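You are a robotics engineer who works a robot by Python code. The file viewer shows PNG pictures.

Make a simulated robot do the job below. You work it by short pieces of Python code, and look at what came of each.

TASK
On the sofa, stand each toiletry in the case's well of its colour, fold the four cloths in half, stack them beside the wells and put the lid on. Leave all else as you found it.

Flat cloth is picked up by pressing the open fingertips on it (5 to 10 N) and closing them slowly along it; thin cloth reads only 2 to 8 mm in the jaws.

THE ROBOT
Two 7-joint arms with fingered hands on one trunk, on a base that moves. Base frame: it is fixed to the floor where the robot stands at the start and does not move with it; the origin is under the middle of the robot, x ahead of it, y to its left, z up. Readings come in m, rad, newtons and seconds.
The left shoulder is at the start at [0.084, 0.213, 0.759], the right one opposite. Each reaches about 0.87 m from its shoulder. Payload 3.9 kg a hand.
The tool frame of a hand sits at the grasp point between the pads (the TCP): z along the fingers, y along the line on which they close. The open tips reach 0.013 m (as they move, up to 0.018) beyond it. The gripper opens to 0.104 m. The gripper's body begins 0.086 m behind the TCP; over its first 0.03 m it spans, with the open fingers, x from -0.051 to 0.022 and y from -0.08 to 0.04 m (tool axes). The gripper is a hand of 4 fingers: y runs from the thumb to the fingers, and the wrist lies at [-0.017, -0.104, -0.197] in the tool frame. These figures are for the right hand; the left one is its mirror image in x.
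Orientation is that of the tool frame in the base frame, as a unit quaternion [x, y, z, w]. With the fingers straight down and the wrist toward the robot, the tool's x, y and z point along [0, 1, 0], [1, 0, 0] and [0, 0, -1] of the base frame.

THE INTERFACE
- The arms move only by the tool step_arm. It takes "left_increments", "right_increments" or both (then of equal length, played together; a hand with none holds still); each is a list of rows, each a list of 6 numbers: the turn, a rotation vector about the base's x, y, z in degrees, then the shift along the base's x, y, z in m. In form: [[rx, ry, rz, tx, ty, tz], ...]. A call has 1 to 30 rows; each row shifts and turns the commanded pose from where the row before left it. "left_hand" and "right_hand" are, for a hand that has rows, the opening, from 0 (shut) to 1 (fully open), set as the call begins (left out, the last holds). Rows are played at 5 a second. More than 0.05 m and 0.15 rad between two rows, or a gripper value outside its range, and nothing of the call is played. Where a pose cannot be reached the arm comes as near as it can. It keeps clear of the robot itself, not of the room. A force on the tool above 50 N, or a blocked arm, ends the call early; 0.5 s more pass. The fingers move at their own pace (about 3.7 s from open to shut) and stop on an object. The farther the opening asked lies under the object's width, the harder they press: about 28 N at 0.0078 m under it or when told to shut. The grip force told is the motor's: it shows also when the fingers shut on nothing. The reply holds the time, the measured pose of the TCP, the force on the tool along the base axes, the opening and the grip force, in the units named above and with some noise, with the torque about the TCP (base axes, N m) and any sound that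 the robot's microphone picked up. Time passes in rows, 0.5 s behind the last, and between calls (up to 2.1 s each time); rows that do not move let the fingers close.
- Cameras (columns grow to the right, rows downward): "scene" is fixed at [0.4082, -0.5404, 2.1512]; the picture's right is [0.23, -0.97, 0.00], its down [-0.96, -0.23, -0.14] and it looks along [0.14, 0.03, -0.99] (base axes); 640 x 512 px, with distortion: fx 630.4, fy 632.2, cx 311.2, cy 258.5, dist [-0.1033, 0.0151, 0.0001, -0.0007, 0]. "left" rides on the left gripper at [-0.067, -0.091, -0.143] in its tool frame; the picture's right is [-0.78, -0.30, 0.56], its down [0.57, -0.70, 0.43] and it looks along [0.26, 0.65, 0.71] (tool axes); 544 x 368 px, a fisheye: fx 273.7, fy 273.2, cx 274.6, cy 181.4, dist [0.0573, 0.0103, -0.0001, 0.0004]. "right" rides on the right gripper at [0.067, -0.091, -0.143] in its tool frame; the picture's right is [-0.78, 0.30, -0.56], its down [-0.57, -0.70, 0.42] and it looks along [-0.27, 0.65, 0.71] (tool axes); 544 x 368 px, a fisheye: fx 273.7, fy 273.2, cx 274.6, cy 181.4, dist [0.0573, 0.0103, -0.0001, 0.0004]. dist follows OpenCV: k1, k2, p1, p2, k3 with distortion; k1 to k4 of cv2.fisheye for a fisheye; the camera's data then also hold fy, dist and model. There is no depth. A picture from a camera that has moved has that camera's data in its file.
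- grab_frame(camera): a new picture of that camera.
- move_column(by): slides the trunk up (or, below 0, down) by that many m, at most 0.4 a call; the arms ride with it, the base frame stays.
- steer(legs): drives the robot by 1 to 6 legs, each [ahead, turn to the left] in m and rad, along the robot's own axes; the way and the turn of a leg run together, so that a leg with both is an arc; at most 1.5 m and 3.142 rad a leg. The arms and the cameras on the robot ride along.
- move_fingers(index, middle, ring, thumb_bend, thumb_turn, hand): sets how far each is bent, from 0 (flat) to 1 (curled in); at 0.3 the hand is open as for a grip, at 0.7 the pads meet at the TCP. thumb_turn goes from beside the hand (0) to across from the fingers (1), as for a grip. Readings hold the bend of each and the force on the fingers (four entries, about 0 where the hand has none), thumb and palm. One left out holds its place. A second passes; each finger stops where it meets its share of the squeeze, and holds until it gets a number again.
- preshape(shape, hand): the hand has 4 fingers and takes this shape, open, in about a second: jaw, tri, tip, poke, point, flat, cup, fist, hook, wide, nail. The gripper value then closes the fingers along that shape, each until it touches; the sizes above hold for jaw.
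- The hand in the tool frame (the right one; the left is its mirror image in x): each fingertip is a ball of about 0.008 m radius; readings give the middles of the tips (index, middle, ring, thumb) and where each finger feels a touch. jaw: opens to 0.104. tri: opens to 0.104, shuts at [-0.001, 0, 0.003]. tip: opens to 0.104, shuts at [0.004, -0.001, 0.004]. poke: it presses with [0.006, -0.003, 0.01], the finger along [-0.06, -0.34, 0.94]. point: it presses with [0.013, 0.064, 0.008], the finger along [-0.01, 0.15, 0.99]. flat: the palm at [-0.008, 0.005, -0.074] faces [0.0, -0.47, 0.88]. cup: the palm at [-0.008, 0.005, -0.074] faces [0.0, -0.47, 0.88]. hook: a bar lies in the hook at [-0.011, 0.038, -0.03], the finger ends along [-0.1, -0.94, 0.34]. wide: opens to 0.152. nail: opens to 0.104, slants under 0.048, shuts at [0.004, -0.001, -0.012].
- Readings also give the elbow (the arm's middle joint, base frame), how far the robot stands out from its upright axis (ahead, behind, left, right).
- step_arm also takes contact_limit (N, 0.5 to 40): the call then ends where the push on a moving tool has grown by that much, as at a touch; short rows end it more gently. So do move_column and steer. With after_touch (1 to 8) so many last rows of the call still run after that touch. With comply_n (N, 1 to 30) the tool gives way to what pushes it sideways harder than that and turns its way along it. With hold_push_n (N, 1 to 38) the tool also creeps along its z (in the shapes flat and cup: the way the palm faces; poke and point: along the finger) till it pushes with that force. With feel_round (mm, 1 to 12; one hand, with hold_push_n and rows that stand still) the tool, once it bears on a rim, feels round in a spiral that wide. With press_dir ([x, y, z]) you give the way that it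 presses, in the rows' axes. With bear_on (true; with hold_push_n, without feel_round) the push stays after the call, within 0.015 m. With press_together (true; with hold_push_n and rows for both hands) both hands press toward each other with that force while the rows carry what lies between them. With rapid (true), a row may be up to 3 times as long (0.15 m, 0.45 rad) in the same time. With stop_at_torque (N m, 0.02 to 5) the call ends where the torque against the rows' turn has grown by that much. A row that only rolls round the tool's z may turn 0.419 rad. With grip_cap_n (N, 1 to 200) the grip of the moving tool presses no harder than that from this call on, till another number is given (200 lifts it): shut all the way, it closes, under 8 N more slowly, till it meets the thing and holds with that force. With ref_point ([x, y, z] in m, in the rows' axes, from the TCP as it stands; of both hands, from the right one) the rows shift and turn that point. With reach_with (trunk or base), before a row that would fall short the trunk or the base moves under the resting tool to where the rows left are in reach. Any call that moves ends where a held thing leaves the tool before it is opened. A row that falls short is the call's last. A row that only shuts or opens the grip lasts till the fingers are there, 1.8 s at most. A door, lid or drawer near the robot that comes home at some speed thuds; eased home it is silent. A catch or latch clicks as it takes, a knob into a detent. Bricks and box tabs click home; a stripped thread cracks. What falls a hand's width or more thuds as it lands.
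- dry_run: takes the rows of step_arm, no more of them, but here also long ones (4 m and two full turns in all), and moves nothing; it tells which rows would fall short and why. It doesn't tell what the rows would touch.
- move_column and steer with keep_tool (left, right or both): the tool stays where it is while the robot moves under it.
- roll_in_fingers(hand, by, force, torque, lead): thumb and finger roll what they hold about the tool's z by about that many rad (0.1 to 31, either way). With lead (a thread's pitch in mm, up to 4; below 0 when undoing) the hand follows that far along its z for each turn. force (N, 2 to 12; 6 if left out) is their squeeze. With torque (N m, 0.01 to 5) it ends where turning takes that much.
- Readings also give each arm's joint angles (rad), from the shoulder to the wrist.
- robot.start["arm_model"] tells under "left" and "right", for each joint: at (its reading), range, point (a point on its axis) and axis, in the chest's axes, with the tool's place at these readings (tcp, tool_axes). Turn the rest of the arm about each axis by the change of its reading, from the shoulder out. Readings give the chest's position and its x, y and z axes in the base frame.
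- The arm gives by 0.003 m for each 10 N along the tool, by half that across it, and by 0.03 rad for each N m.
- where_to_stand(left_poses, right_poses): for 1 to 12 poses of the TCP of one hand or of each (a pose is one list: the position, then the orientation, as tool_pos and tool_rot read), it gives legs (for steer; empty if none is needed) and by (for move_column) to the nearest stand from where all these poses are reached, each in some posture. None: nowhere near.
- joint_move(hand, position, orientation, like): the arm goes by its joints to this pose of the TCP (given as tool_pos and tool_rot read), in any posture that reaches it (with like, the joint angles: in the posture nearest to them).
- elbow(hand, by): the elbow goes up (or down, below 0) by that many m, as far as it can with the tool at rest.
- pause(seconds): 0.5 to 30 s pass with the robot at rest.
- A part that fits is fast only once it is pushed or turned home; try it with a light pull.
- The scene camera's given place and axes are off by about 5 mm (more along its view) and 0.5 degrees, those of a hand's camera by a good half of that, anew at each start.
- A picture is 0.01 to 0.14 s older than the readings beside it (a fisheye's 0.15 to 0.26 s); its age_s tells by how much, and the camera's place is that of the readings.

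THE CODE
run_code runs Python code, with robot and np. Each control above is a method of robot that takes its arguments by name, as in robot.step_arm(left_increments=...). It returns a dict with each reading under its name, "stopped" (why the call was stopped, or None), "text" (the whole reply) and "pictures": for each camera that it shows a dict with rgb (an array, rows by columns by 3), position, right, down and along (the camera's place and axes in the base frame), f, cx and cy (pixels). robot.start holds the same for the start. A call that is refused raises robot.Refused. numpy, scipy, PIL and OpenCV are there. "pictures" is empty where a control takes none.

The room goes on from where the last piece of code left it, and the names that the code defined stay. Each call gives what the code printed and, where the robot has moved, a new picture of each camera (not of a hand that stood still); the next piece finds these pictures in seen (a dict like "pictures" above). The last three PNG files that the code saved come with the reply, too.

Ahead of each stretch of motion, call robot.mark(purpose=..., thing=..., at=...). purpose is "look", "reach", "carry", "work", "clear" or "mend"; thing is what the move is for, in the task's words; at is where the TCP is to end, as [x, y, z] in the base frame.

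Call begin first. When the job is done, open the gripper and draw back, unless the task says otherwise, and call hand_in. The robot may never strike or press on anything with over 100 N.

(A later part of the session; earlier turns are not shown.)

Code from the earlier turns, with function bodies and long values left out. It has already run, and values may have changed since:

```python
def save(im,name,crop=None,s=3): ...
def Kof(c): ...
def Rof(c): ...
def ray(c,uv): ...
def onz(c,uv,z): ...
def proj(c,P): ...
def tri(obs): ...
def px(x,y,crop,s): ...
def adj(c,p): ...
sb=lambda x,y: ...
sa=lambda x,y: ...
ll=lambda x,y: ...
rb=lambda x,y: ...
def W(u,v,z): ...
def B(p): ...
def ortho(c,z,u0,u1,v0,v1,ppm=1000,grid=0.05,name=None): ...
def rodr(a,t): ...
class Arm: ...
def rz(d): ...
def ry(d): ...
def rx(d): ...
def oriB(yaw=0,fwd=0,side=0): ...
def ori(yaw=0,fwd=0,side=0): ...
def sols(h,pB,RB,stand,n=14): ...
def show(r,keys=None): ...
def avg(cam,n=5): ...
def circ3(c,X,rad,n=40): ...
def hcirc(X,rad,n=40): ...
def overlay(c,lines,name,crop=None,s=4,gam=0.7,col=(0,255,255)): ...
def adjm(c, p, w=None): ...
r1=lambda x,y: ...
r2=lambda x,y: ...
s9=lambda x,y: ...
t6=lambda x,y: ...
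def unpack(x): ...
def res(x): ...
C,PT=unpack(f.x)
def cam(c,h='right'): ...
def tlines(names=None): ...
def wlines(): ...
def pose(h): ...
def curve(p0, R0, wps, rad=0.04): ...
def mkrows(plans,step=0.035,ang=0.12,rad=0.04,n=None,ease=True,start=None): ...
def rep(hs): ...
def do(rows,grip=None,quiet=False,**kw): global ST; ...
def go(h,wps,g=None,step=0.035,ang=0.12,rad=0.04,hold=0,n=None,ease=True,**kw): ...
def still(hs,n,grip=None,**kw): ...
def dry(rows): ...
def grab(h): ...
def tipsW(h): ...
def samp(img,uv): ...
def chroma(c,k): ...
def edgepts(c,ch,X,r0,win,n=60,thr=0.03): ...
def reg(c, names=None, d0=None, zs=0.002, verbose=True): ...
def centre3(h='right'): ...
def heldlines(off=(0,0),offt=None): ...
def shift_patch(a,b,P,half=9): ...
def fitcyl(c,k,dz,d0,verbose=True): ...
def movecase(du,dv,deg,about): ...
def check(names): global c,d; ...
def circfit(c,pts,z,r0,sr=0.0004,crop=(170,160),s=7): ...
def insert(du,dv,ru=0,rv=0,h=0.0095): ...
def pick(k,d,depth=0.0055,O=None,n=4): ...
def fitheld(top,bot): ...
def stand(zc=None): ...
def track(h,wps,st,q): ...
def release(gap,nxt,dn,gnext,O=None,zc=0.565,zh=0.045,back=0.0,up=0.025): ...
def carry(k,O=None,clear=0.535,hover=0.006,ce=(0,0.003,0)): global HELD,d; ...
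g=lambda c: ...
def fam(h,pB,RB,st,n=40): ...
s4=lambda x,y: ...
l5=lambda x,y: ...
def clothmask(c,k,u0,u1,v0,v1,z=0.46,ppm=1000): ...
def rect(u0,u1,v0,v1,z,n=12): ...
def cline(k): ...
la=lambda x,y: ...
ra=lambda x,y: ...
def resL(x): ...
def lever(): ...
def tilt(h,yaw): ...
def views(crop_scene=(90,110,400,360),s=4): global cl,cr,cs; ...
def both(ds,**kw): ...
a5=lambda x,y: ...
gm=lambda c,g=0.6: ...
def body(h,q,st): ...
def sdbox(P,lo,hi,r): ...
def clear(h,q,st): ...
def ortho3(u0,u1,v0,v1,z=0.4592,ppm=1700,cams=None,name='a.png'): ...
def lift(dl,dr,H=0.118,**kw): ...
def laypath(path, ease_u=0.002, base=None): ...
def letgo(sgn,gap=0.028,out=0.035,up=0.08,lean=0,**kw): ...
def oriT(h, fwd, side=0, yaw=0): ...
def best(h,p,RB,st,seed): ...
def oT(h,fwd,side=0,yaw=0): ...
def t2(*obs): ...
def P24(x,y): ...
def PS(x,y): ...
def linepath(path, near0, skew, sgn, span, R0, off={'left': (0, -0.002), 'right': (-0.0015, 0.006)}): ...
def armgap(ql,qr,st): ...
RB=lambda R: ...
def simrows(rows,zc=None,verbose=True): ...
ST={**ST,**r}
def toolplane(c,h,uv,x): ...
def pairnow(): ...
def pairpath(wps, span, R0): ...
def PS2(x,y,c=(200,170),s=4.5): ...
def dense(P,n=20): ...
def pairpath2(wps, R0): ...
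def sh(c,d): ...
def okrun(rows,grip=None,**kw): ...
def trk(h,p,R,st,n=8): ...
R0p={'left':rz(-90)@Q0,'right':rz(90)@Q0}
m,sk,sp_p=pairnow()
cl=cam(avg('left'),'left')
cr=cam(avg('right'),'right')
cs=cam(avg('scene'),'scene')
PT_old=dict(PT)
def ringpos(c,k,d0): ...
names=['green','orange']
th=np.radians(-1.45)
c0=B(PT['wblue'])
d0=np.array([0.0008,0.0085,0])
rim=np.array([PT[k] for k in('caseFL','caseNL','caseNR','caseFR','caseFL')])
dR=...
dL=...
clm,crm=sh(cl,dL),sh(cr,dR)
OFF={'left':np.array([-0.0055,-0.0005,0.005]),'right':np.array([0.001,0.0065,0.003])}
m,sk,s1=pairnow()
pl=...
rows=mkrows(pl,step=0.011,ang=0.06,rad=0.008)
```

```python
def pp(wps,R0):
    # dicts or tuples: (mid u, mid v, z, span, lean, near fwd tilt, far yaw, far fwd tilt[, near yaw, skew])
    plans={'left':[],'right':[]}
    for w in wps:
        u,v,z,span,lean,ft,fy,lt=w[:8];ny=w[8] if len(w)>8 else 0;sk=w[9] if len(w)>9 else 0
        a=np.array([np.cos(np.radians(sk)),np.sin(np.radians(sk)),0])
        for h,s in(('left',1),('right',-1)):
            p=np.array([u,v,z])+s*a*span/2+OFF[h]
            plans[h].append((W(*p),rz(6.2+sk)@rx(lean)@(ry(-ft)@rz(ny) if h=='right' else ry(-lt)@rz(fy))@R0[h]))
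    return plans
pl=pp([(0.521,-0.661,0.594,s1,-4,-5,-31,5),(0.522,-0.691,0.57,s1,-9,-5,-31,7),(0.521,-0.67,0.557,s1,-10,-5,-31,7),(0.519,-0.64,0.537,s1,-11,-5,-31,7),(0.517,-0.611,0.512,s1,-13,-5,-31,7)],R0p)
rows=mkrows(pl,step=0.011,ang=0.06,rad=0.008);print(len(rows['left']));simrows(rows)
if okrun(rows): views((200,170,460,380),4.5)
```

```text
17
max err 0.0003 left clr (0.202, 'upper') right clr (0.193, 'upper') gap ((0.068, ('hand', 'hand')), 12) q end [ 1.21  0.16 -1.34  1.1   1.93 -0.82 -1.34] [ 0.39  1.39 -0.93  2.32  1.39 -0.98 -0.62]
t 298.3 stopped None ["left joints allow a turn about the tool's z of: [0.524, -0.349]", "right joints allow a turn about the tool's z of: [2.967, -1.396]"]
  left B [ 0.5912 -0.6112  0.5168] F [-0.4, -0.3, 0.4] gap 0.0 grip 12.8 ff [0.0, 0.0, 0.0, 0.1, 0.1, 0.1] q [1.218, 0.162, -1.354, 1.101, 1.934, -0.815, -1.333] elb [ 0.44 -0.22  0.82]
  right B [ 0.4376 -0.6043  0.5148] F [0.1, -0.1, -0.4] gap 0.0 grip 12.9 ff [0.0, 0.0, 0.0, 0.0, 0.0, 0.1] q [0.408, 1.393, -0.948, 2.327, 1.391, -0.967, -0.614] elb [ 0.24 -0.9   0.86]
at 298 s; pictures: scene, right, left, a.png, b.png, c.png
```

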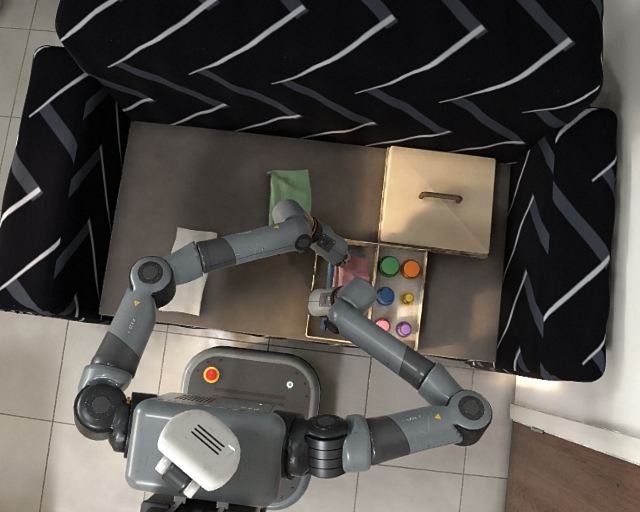

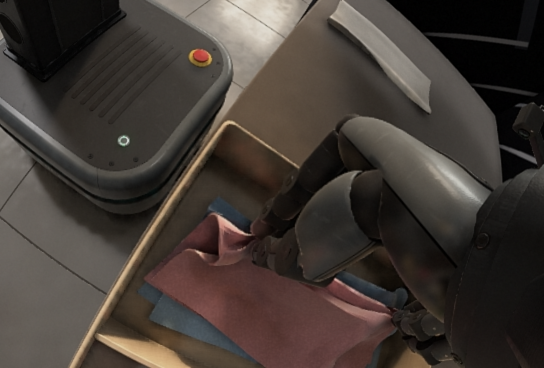

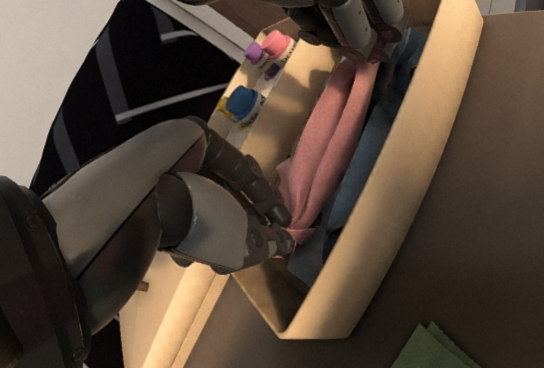

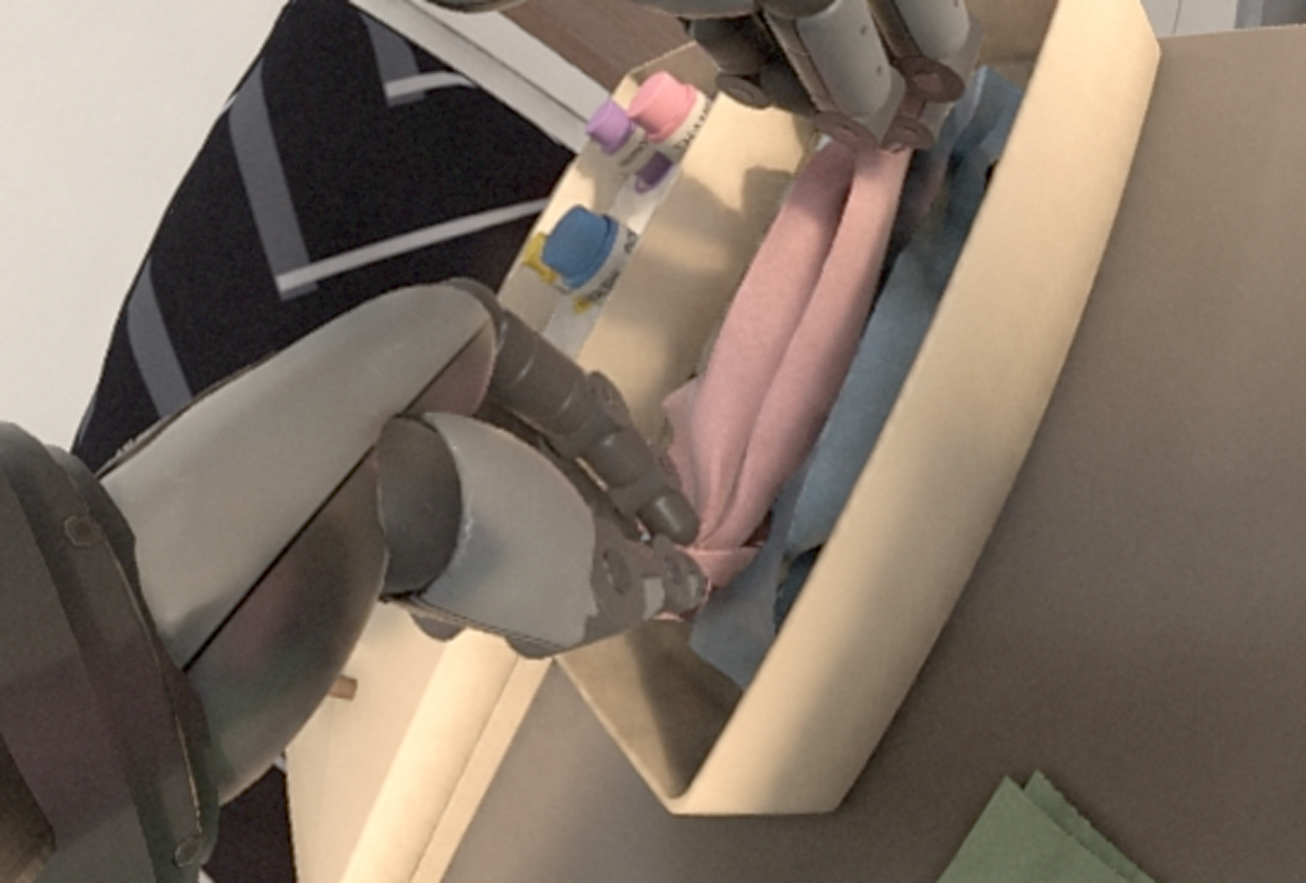

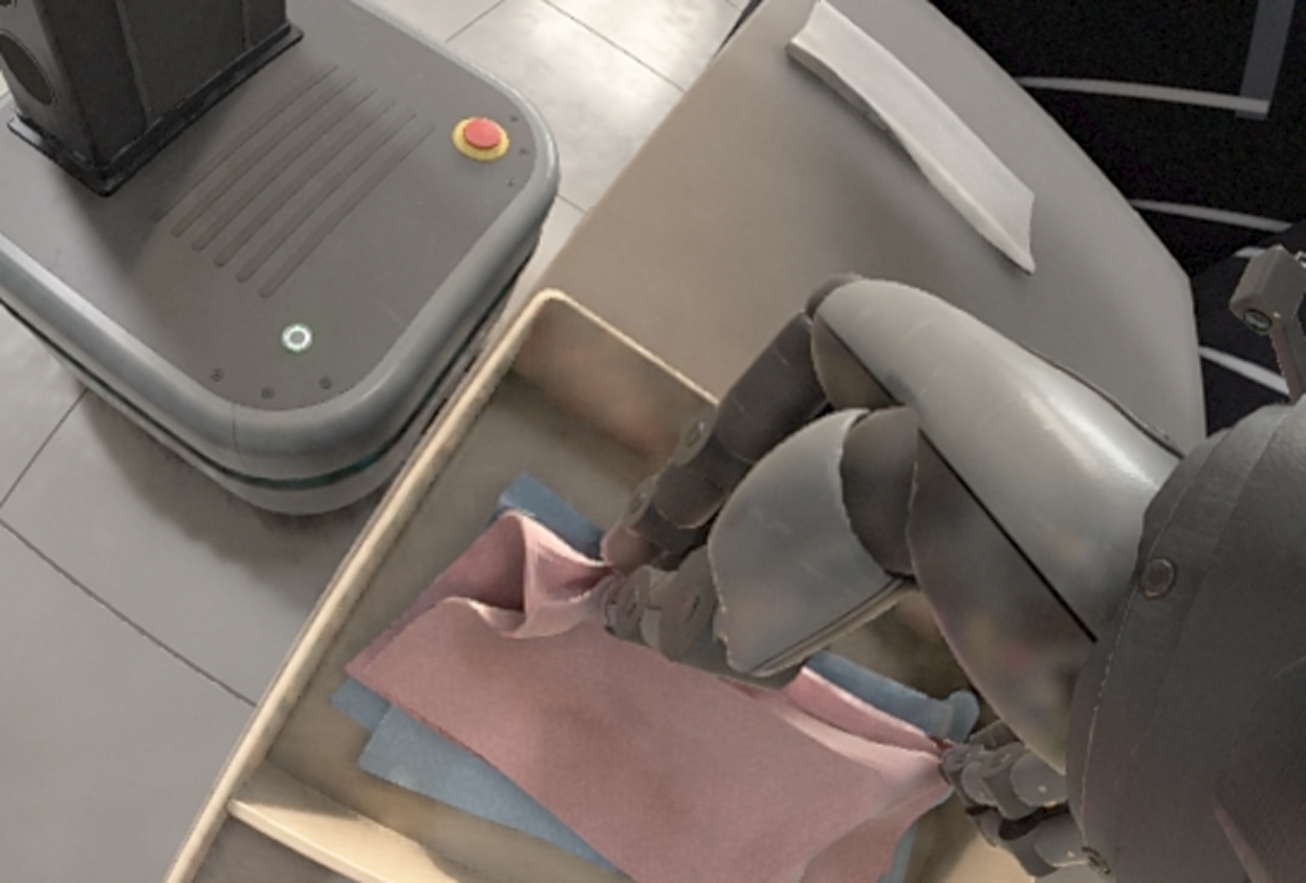

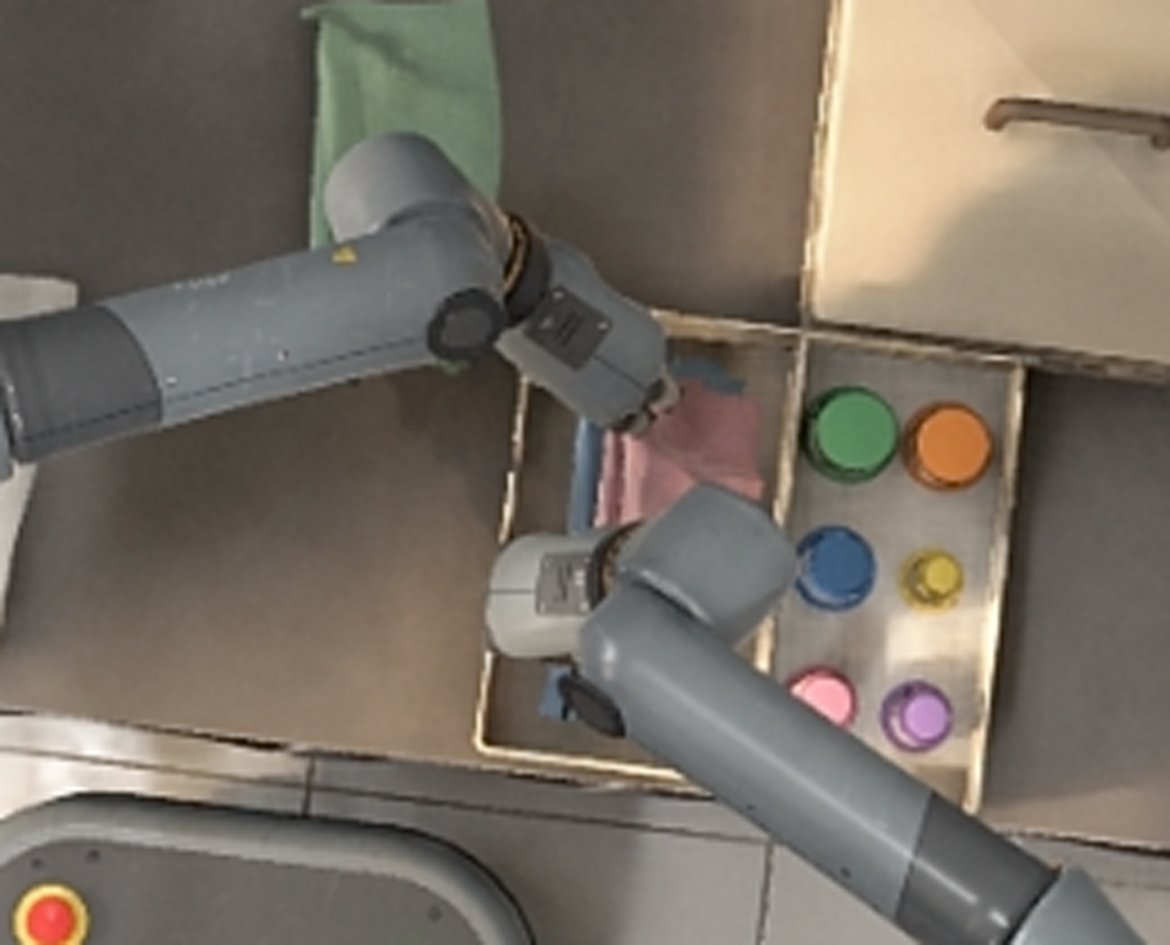

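```python
robot.mark(purpose="clear",thing="pink cloth",at=list(map(float,W(0.445,-0.56,0.565))))
both([(0,0,0),(0,0,0),(0,0,0.0005),(0,0.0005,0.001),(0,0.0005,0.001)],grip={'left':0.019/0.104,'right':0.019/0.104})
m,_,s2=pairnow()
if abs(ST['right_force'][1])<1.5 and abs(ST['left_force'][1])<1.5:
    pl=pp([(m[0],m[1]+0.006,m[2]+0.008,s2,-11,-5,-31,7),(m[0]+0.001,m[1]+0.018,m[2]+0.018,s2,-8,-5,-30,7),(m[0]+0.01,m[1]+0.05,m[2]+0.05,s2+0.005,-3,-5,-22,5)],R0p)
    rows=mkrows(pl,step=0.012,ang=0.06,rad=0.008);simrows(rows)
    okrun(rows)
views((200,170,460,380),4.5)
```

```text
t 300.4 stopped None ["left joints allow a turn about the tool's z of: [0.524, -0.349]", "right joints allow a turn about the tool's z of: [2.967, -1.396]"]
  left B [ 0.5914 -0.6107  0.5195] F [0.2, -0.4, 0.3] gap 0.0205 grip 0.0 ff [0.0, 0.1, 0.0, 0.1, 0.0, 0.0] q [1.222, 0.169, -1.354, 1.114, 1.932, -0.815, -1.325] elb [ 0.44 -0.22  0.82]
  right B [ 0.4374 -0.6034  0.517 ] F [-0.2, 0.1, -0.5] gap 0.0178 grip 0.1 ff [0.0, 0.0, 0.0, 0.0, 0.1, 0.1] q [0.41, 1.396, -0.944, 2.332, 1.395, -0.97, -0.611] elb [ 0.24 -0.9   0.86]
max err 0.0003 left clr (0.189, 'upper') right clr (0.195, 'upper') gap ((0.069, ('hand', 'hand')), 0) q end [ 1.36  0.36 -1.43  1.34  1.9  -0.83 -0.97] [ 0.45  1.4  -0.84  2.38  1.6  -0.93 -0.64]
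t 302.4 stopped None ["left joints allow a turn about the tool's z of: [0.873, -0.349]", "right joints allow a turn about the tool's z of: [0.524, -1.396]"]
  left B [ 0.6037 -0.5611  0.5693] F [-0.1, -0.2, 0.2] gap 0.0205 grip 0.0 ff [0.0, 0.0, 0.0, 0.0, 0.1, 0.1] q [1.36, 0.358, -1.429, 1.335, 1.918, -0.833, -0.988] elb [ 0.46 -0.18  0.87]
  right B [ 0.4446 -0.5537  0.5675] F [-0.1, 0.0, -0.5] gap 0.0178 grip 0.0 ff [0.1, 0.0, 0.0, 0.0, 0.0, 0.1] q [0.447, 1.398, -0.834, 2.381, 1.6, -0.932, -0.635] elb [ 0.25 -0.9   0.86]
at 302 s; pictures: scene, right, left, a.png, b.png, c.png
```

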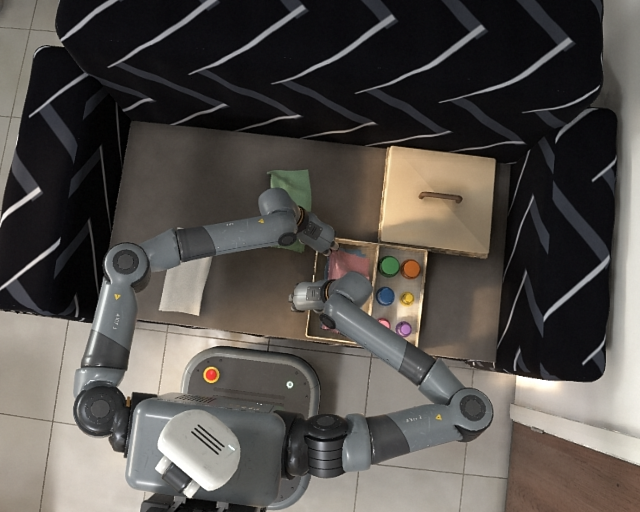

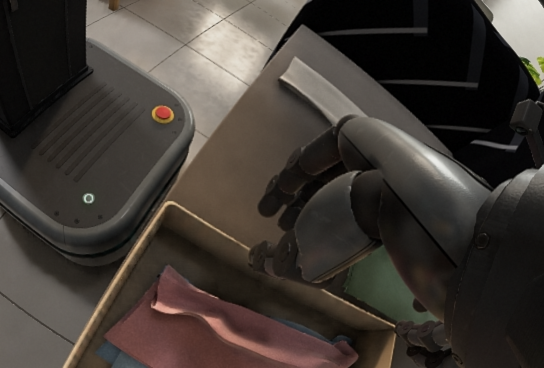

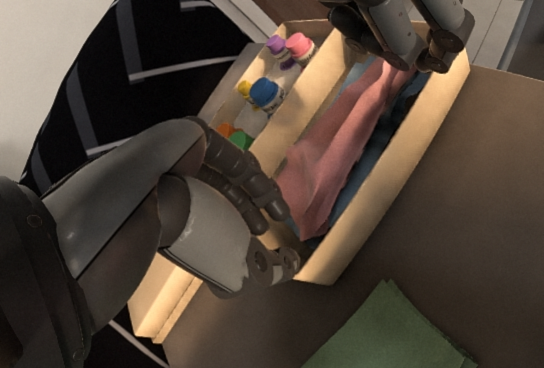

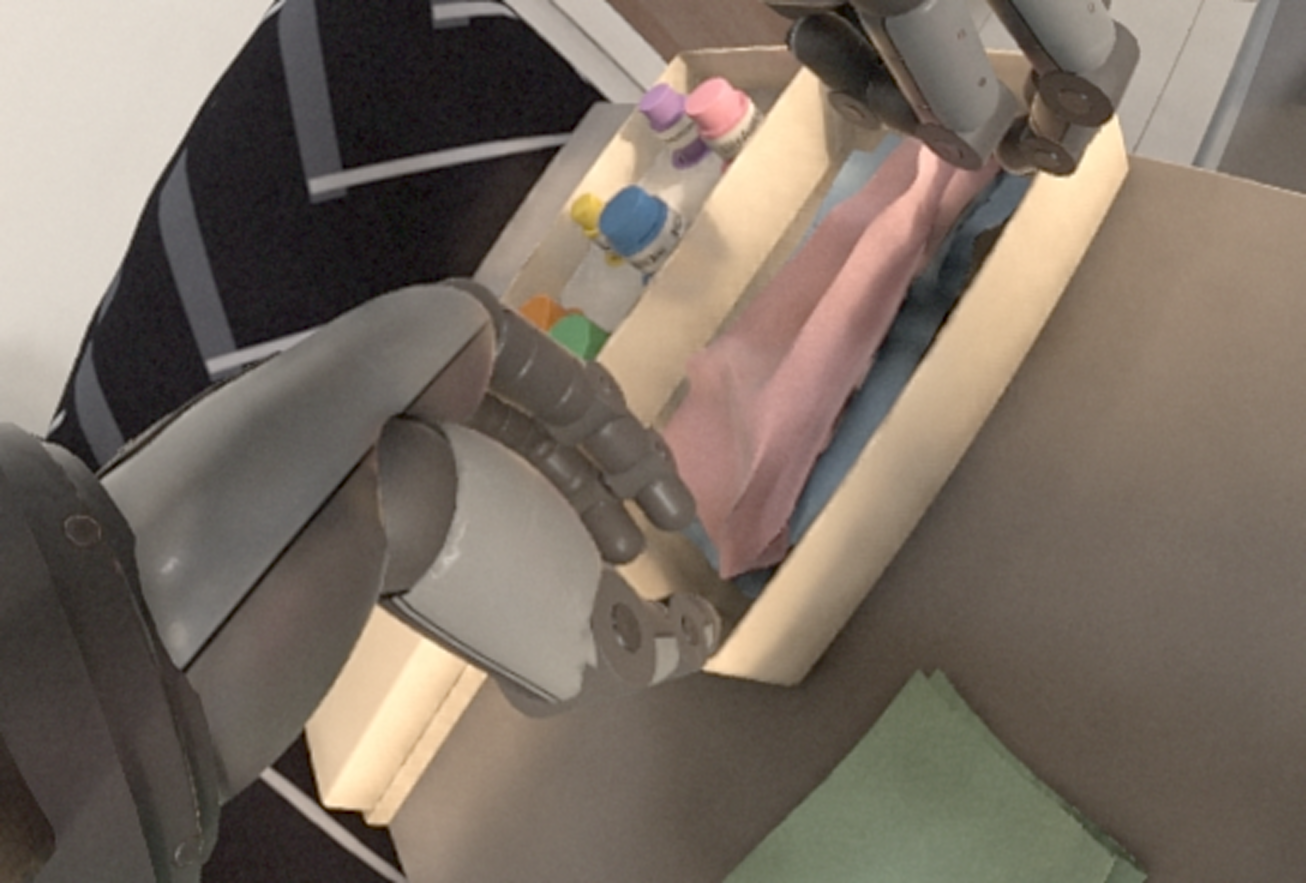

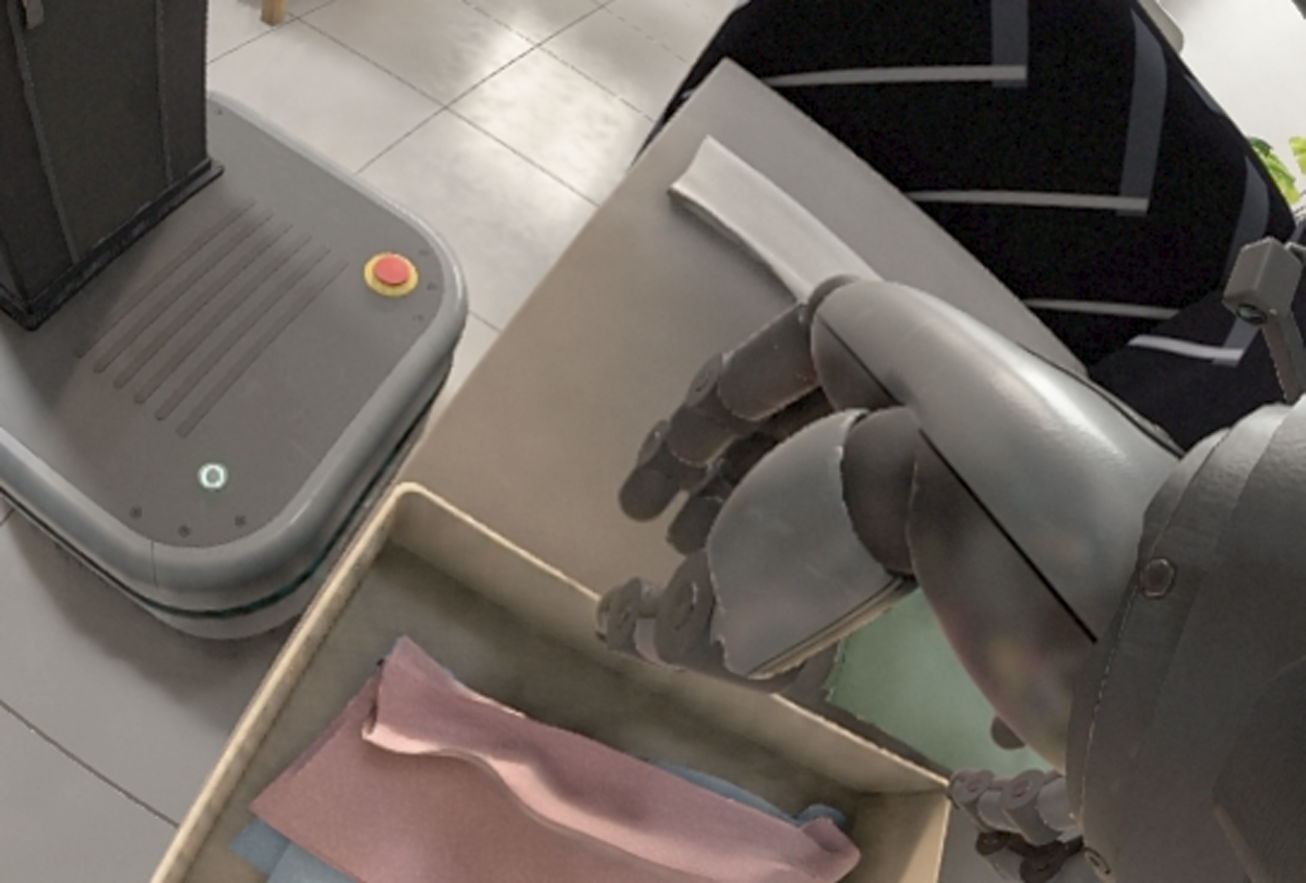

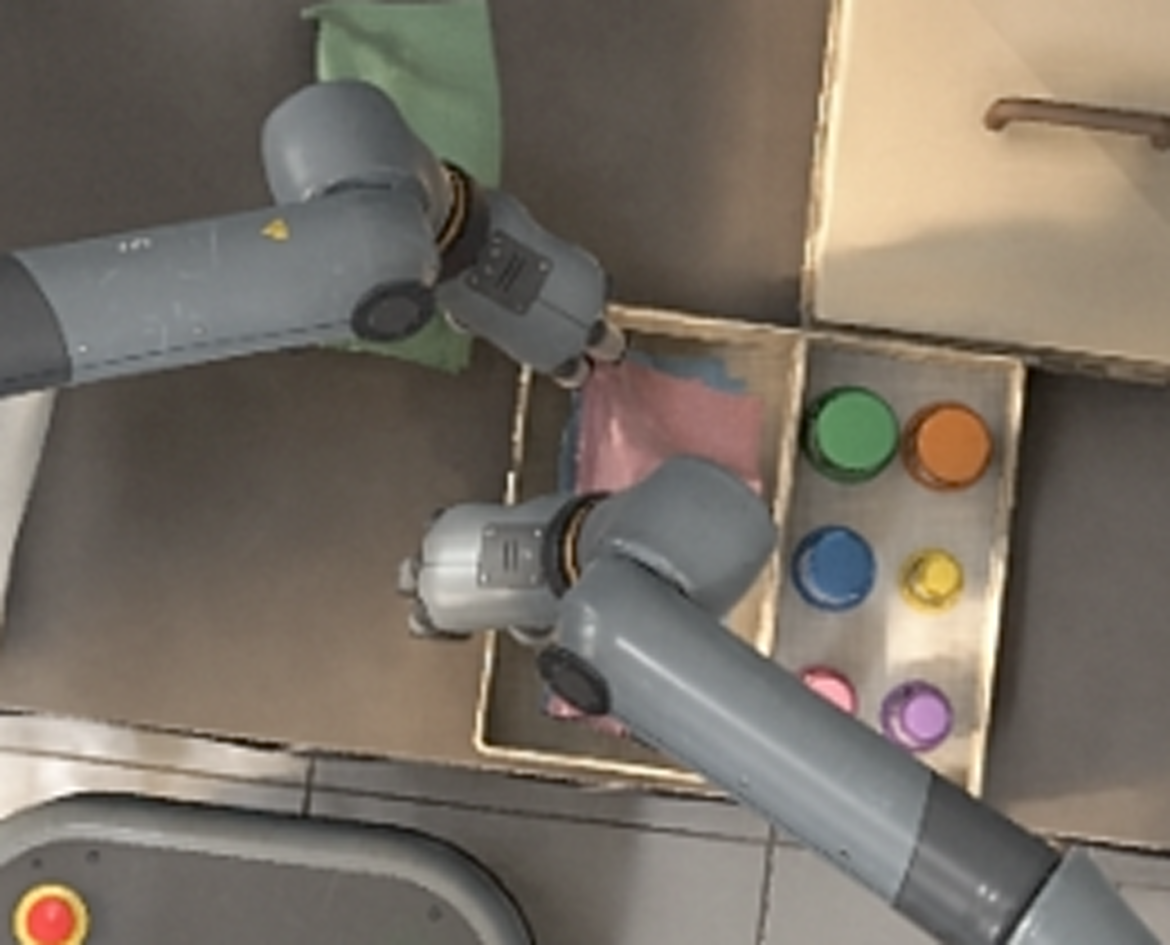

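```python
cl=cam(avg('left'),'left');cr=cam(avg('right'),'right');cs=cam(avg('scene'),'scene')
clm,crm=sh(cl,W(*OFF['left'])),sh(cr,W(*OFF['right']))
ortho3(0.36,0.65,-0.73,-0.54,z=0.478,ppm=2900,cams=(cs,clm,crm),name='a.png')
overlay(cr,[],'b.png',(80,240,400,368),4.4,0.5)
overlay(cl,[],'c.png',(255,30,455,260),4.8,0.5)
```

```text
at 302 s; pictures: a.png, b.png, c.png
```

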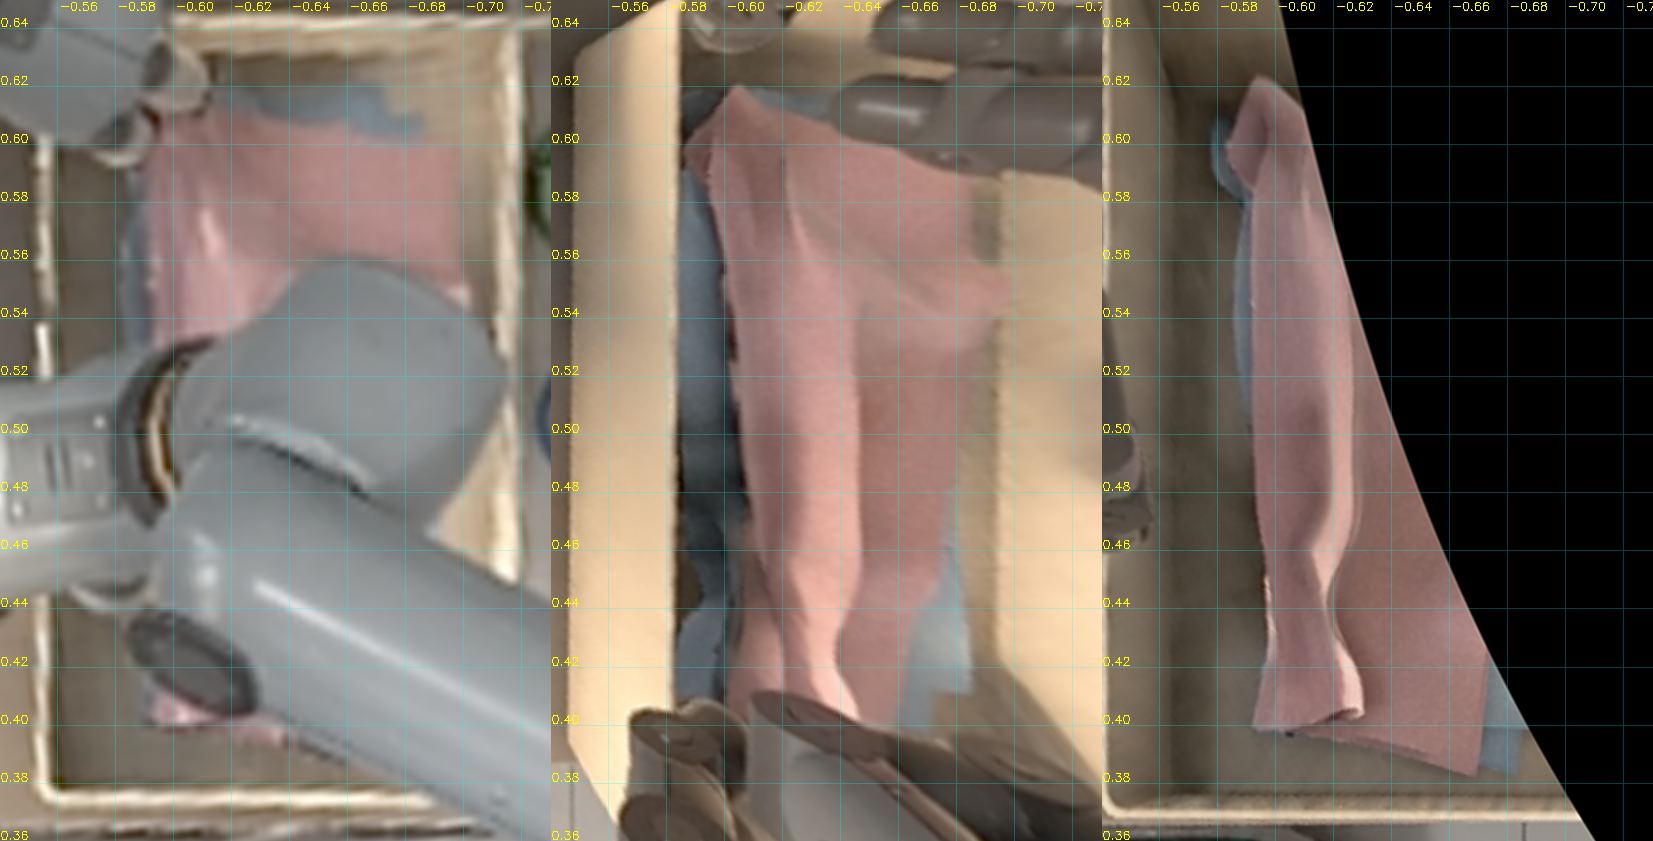

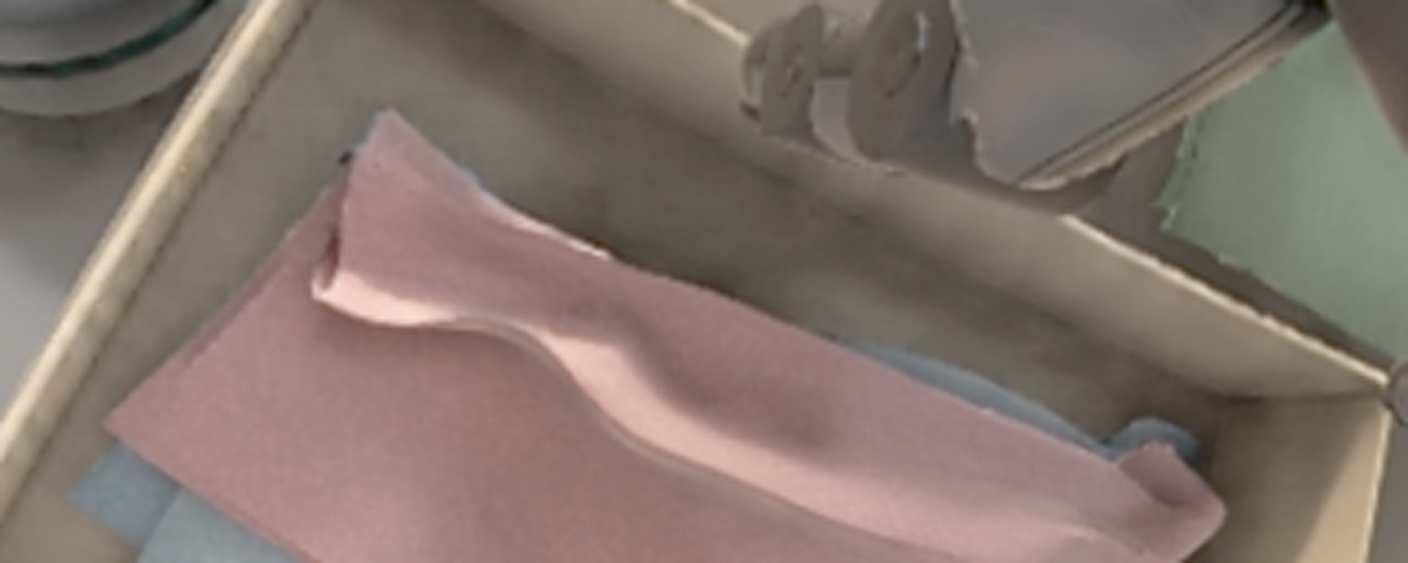

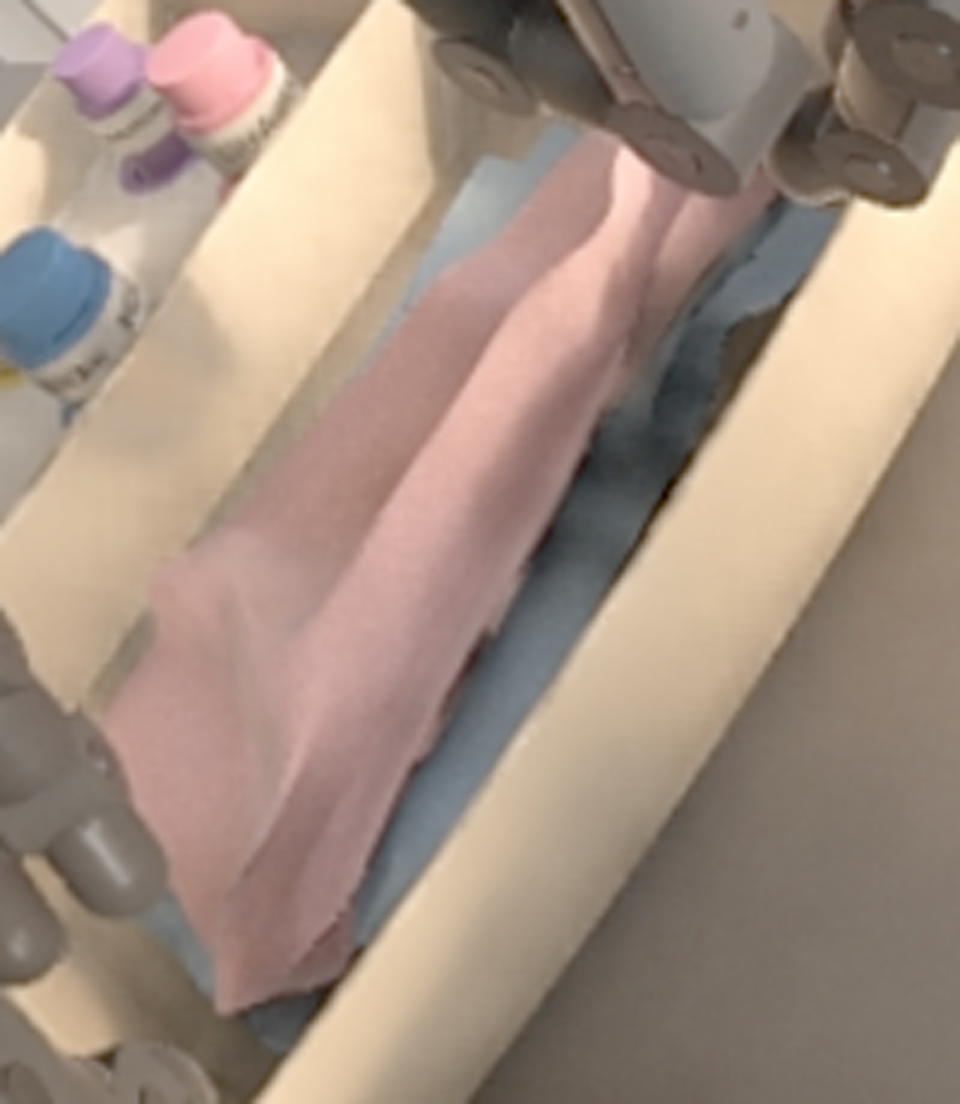

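```python
import inspect
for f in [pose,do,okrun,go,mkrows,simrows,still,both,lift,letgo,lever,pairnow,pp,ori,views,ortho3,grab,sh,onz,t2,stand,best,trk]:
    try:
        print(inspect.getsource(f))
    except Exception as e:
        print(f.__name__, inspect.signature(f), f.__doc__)
print(OFF)
rep()
```

```text
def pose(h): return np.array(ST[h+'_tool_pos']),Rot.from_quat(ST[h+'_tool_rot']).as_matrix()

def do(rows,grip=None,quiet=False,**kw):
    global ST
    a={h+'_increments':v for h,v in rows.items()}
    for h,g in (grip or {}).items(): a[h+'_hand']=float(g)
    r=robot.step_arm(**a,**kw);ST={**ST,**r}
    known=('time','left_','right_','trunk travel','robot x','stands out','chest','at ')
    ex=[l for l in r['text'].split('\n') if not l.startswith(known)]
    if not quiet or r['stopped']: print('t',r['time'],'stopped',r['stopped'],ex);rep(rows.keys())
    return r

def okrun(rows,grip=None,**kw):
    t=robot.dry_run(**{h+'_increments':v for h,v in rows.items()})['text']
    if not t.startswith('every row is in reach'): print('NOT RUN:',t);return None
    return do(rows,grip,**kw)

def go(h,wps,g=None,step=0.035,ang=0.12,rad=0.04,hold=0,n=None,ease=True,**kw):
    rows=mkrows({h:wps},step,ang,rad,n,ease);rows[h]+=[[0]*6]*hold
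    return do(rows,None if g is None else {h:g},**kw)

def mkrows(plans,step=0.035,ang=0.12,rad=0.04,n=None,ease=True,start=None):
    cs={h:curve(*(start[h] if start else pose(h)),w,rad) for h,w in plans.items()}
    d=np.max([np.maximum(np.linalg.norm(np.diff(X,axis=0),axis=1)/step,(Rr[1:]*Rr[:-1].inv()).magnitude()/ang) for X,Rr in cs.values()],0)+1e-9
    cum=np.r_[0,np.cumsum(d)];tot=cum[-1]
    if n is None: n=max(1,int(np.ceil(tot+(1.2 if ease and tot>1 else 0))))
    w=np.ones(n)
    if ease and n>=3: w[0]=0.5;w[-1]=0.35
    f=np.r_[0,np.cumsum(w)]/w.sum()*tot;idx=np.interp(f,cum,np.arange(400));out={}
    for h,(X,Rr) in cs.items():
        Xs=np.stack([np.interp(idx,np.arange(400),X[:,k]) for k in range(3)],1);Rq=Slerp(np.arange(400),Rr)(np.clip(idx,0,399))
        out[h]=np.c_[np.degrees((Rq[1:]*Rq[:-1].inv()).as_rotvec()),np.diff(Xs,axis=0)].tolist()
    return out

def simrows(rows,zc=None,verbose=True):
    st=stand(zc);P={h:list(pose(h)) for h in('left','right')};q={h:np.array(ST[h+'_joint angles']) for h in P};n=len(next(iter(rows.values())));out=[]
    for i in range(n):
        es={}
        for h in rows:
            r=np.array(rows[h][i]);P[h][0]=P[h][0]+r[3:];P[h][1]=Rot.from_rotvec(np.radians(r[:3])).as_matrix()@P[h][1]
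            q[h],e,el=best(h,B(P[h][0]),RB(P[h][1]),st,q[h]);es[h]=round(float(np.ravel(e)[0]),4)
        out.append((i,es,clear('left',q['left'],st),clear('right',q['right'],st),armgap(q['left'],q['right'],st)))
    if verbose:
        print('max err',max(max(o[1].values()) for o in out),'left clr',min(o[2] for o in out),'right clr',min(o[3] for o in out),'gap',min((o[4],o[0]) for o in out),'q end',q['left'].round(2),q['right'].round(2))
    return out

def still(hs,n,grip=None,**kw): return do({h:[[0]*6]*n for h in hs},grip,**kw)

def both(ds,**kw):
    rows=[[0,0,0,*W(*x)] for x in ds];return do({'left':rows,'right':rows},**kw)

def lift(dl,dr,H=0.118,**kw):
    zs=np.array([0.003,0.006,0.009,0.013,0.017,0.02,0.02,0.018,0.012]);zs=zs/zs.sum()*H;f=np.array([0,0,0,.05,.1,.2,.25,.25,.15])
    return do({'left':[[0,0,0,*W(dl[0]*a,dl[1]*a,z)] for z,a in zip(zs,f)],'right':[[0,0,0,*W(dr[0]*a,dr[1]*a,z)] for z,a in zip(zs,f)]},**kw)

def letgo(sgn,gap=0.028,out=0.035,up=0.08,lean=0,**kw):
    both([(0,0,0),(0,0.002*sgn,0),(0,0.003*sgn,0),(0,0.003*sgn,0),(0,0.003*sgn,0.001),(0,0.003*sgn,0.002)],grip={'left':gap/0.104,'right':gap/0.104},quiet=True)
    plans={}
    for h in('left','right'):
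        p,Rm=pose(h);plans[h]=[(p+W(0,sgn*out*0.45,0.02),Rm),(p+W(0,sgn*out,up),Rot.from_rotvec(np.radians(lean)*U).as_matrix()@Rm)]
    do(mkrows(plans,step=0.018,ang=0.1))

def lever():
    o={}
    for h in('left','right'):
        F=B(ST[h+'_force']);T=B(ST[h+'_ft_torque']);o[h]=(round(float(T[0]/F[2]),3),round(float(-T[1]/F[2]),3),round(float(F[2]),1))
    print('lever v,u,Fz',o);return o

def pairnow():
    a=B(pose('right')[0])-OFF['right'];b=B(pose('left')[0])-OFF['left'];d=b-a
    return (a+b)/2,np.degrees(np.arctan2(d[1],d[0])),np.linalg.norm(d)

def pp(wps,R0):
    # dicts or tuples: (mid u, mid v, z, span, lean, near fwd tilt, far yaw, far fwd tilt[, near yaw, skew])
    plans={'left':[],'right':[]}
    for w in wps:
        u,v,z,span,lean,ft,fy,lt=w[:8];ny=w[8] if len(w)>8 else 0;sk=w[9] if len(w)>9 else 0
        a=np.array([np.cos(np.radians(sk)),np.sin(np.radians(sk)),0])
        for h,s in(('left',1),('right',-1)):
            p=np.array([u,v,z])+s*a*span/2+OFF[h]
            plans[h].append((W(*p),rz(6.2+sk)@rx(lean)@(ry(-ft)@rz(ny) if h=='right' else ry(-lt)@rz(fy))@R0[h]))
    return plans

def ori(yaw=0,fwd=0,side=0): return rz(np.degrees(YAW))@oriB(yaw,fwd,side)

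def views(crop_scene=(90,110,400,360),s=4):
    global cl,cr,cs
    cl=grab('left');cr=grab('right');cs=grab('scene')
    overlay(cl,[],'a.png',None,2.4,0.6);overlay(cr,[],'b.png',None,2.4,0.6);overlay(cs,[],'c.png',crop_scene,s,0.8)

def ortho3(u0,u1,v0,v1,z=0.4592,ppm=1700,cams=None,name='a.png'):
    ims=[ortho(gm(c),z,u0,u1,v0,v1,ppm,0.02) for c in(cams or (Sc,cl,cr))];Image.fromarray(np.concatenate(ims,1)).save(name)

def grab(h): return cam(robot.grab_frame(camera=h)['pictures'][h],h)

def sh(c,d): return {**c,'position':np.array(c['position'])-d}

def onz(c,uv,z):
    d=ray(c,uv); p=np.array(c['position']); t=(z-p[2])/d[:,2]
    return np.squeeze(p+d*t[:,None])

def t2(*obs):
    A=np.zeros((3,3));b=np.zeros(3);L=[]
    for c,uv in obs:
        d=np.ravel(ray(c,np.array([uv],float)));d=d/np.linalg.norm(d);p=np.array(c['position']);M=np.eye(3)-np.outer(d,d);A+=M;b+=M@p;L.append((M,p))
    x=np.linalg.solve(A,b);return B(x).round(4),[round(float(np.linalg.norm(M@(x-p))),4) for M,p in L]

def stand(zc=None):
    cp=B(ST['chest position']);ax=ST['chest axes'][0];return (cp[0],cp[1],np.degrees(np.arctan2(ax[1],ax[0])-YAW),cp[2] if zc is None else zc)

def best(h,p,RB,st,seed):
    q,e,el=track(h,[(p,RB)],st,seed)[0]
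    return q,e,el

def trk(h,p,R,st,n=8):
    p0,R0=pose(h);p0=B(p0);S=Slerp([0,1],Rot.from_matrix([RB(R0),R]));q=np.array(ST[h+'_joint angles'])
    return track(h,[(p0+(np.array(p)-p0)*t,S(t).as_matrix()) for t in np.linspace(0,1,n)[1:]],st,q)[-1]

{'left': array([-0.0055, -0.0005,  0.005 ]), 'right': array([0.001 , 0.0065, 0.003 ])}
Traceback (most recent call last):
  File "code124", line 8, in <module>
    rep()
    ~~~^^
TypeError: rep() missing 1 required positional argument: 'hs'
at 302 s; pictures: none, as the robot has not moved
```

```python
rep(['left','right'])
views((200,170,460,380),4.5)
```

```text
left B [ 0.6037 -0.5611  0.5693] F [-0.1, -0.2, 0.2] gap 0.0205 grip 0.0 ff [0.0, 0.0, 0.0, 0.0, 0.1, 0.1] q [1.36, 0.358, -1.429, 1.335, 1.918, -0.833, -0.988] elb [ 0.46 -0.18  0.87]
  right B [ 0.4446 -0.5537  0.5675] F [-0.1, 0.0, -0.5] gap 0.0178 grip 0.0 ff [0.1, 0.0, 0.0, 0.0, 0.0, 0.1] q [0.447, 1.398, -0.834, 2.381, 1.6, -0.932, -0.635] elb [ 0.25 -0.9   0.86]
at 302 s; pictures: a.png, b.png, c.png
```

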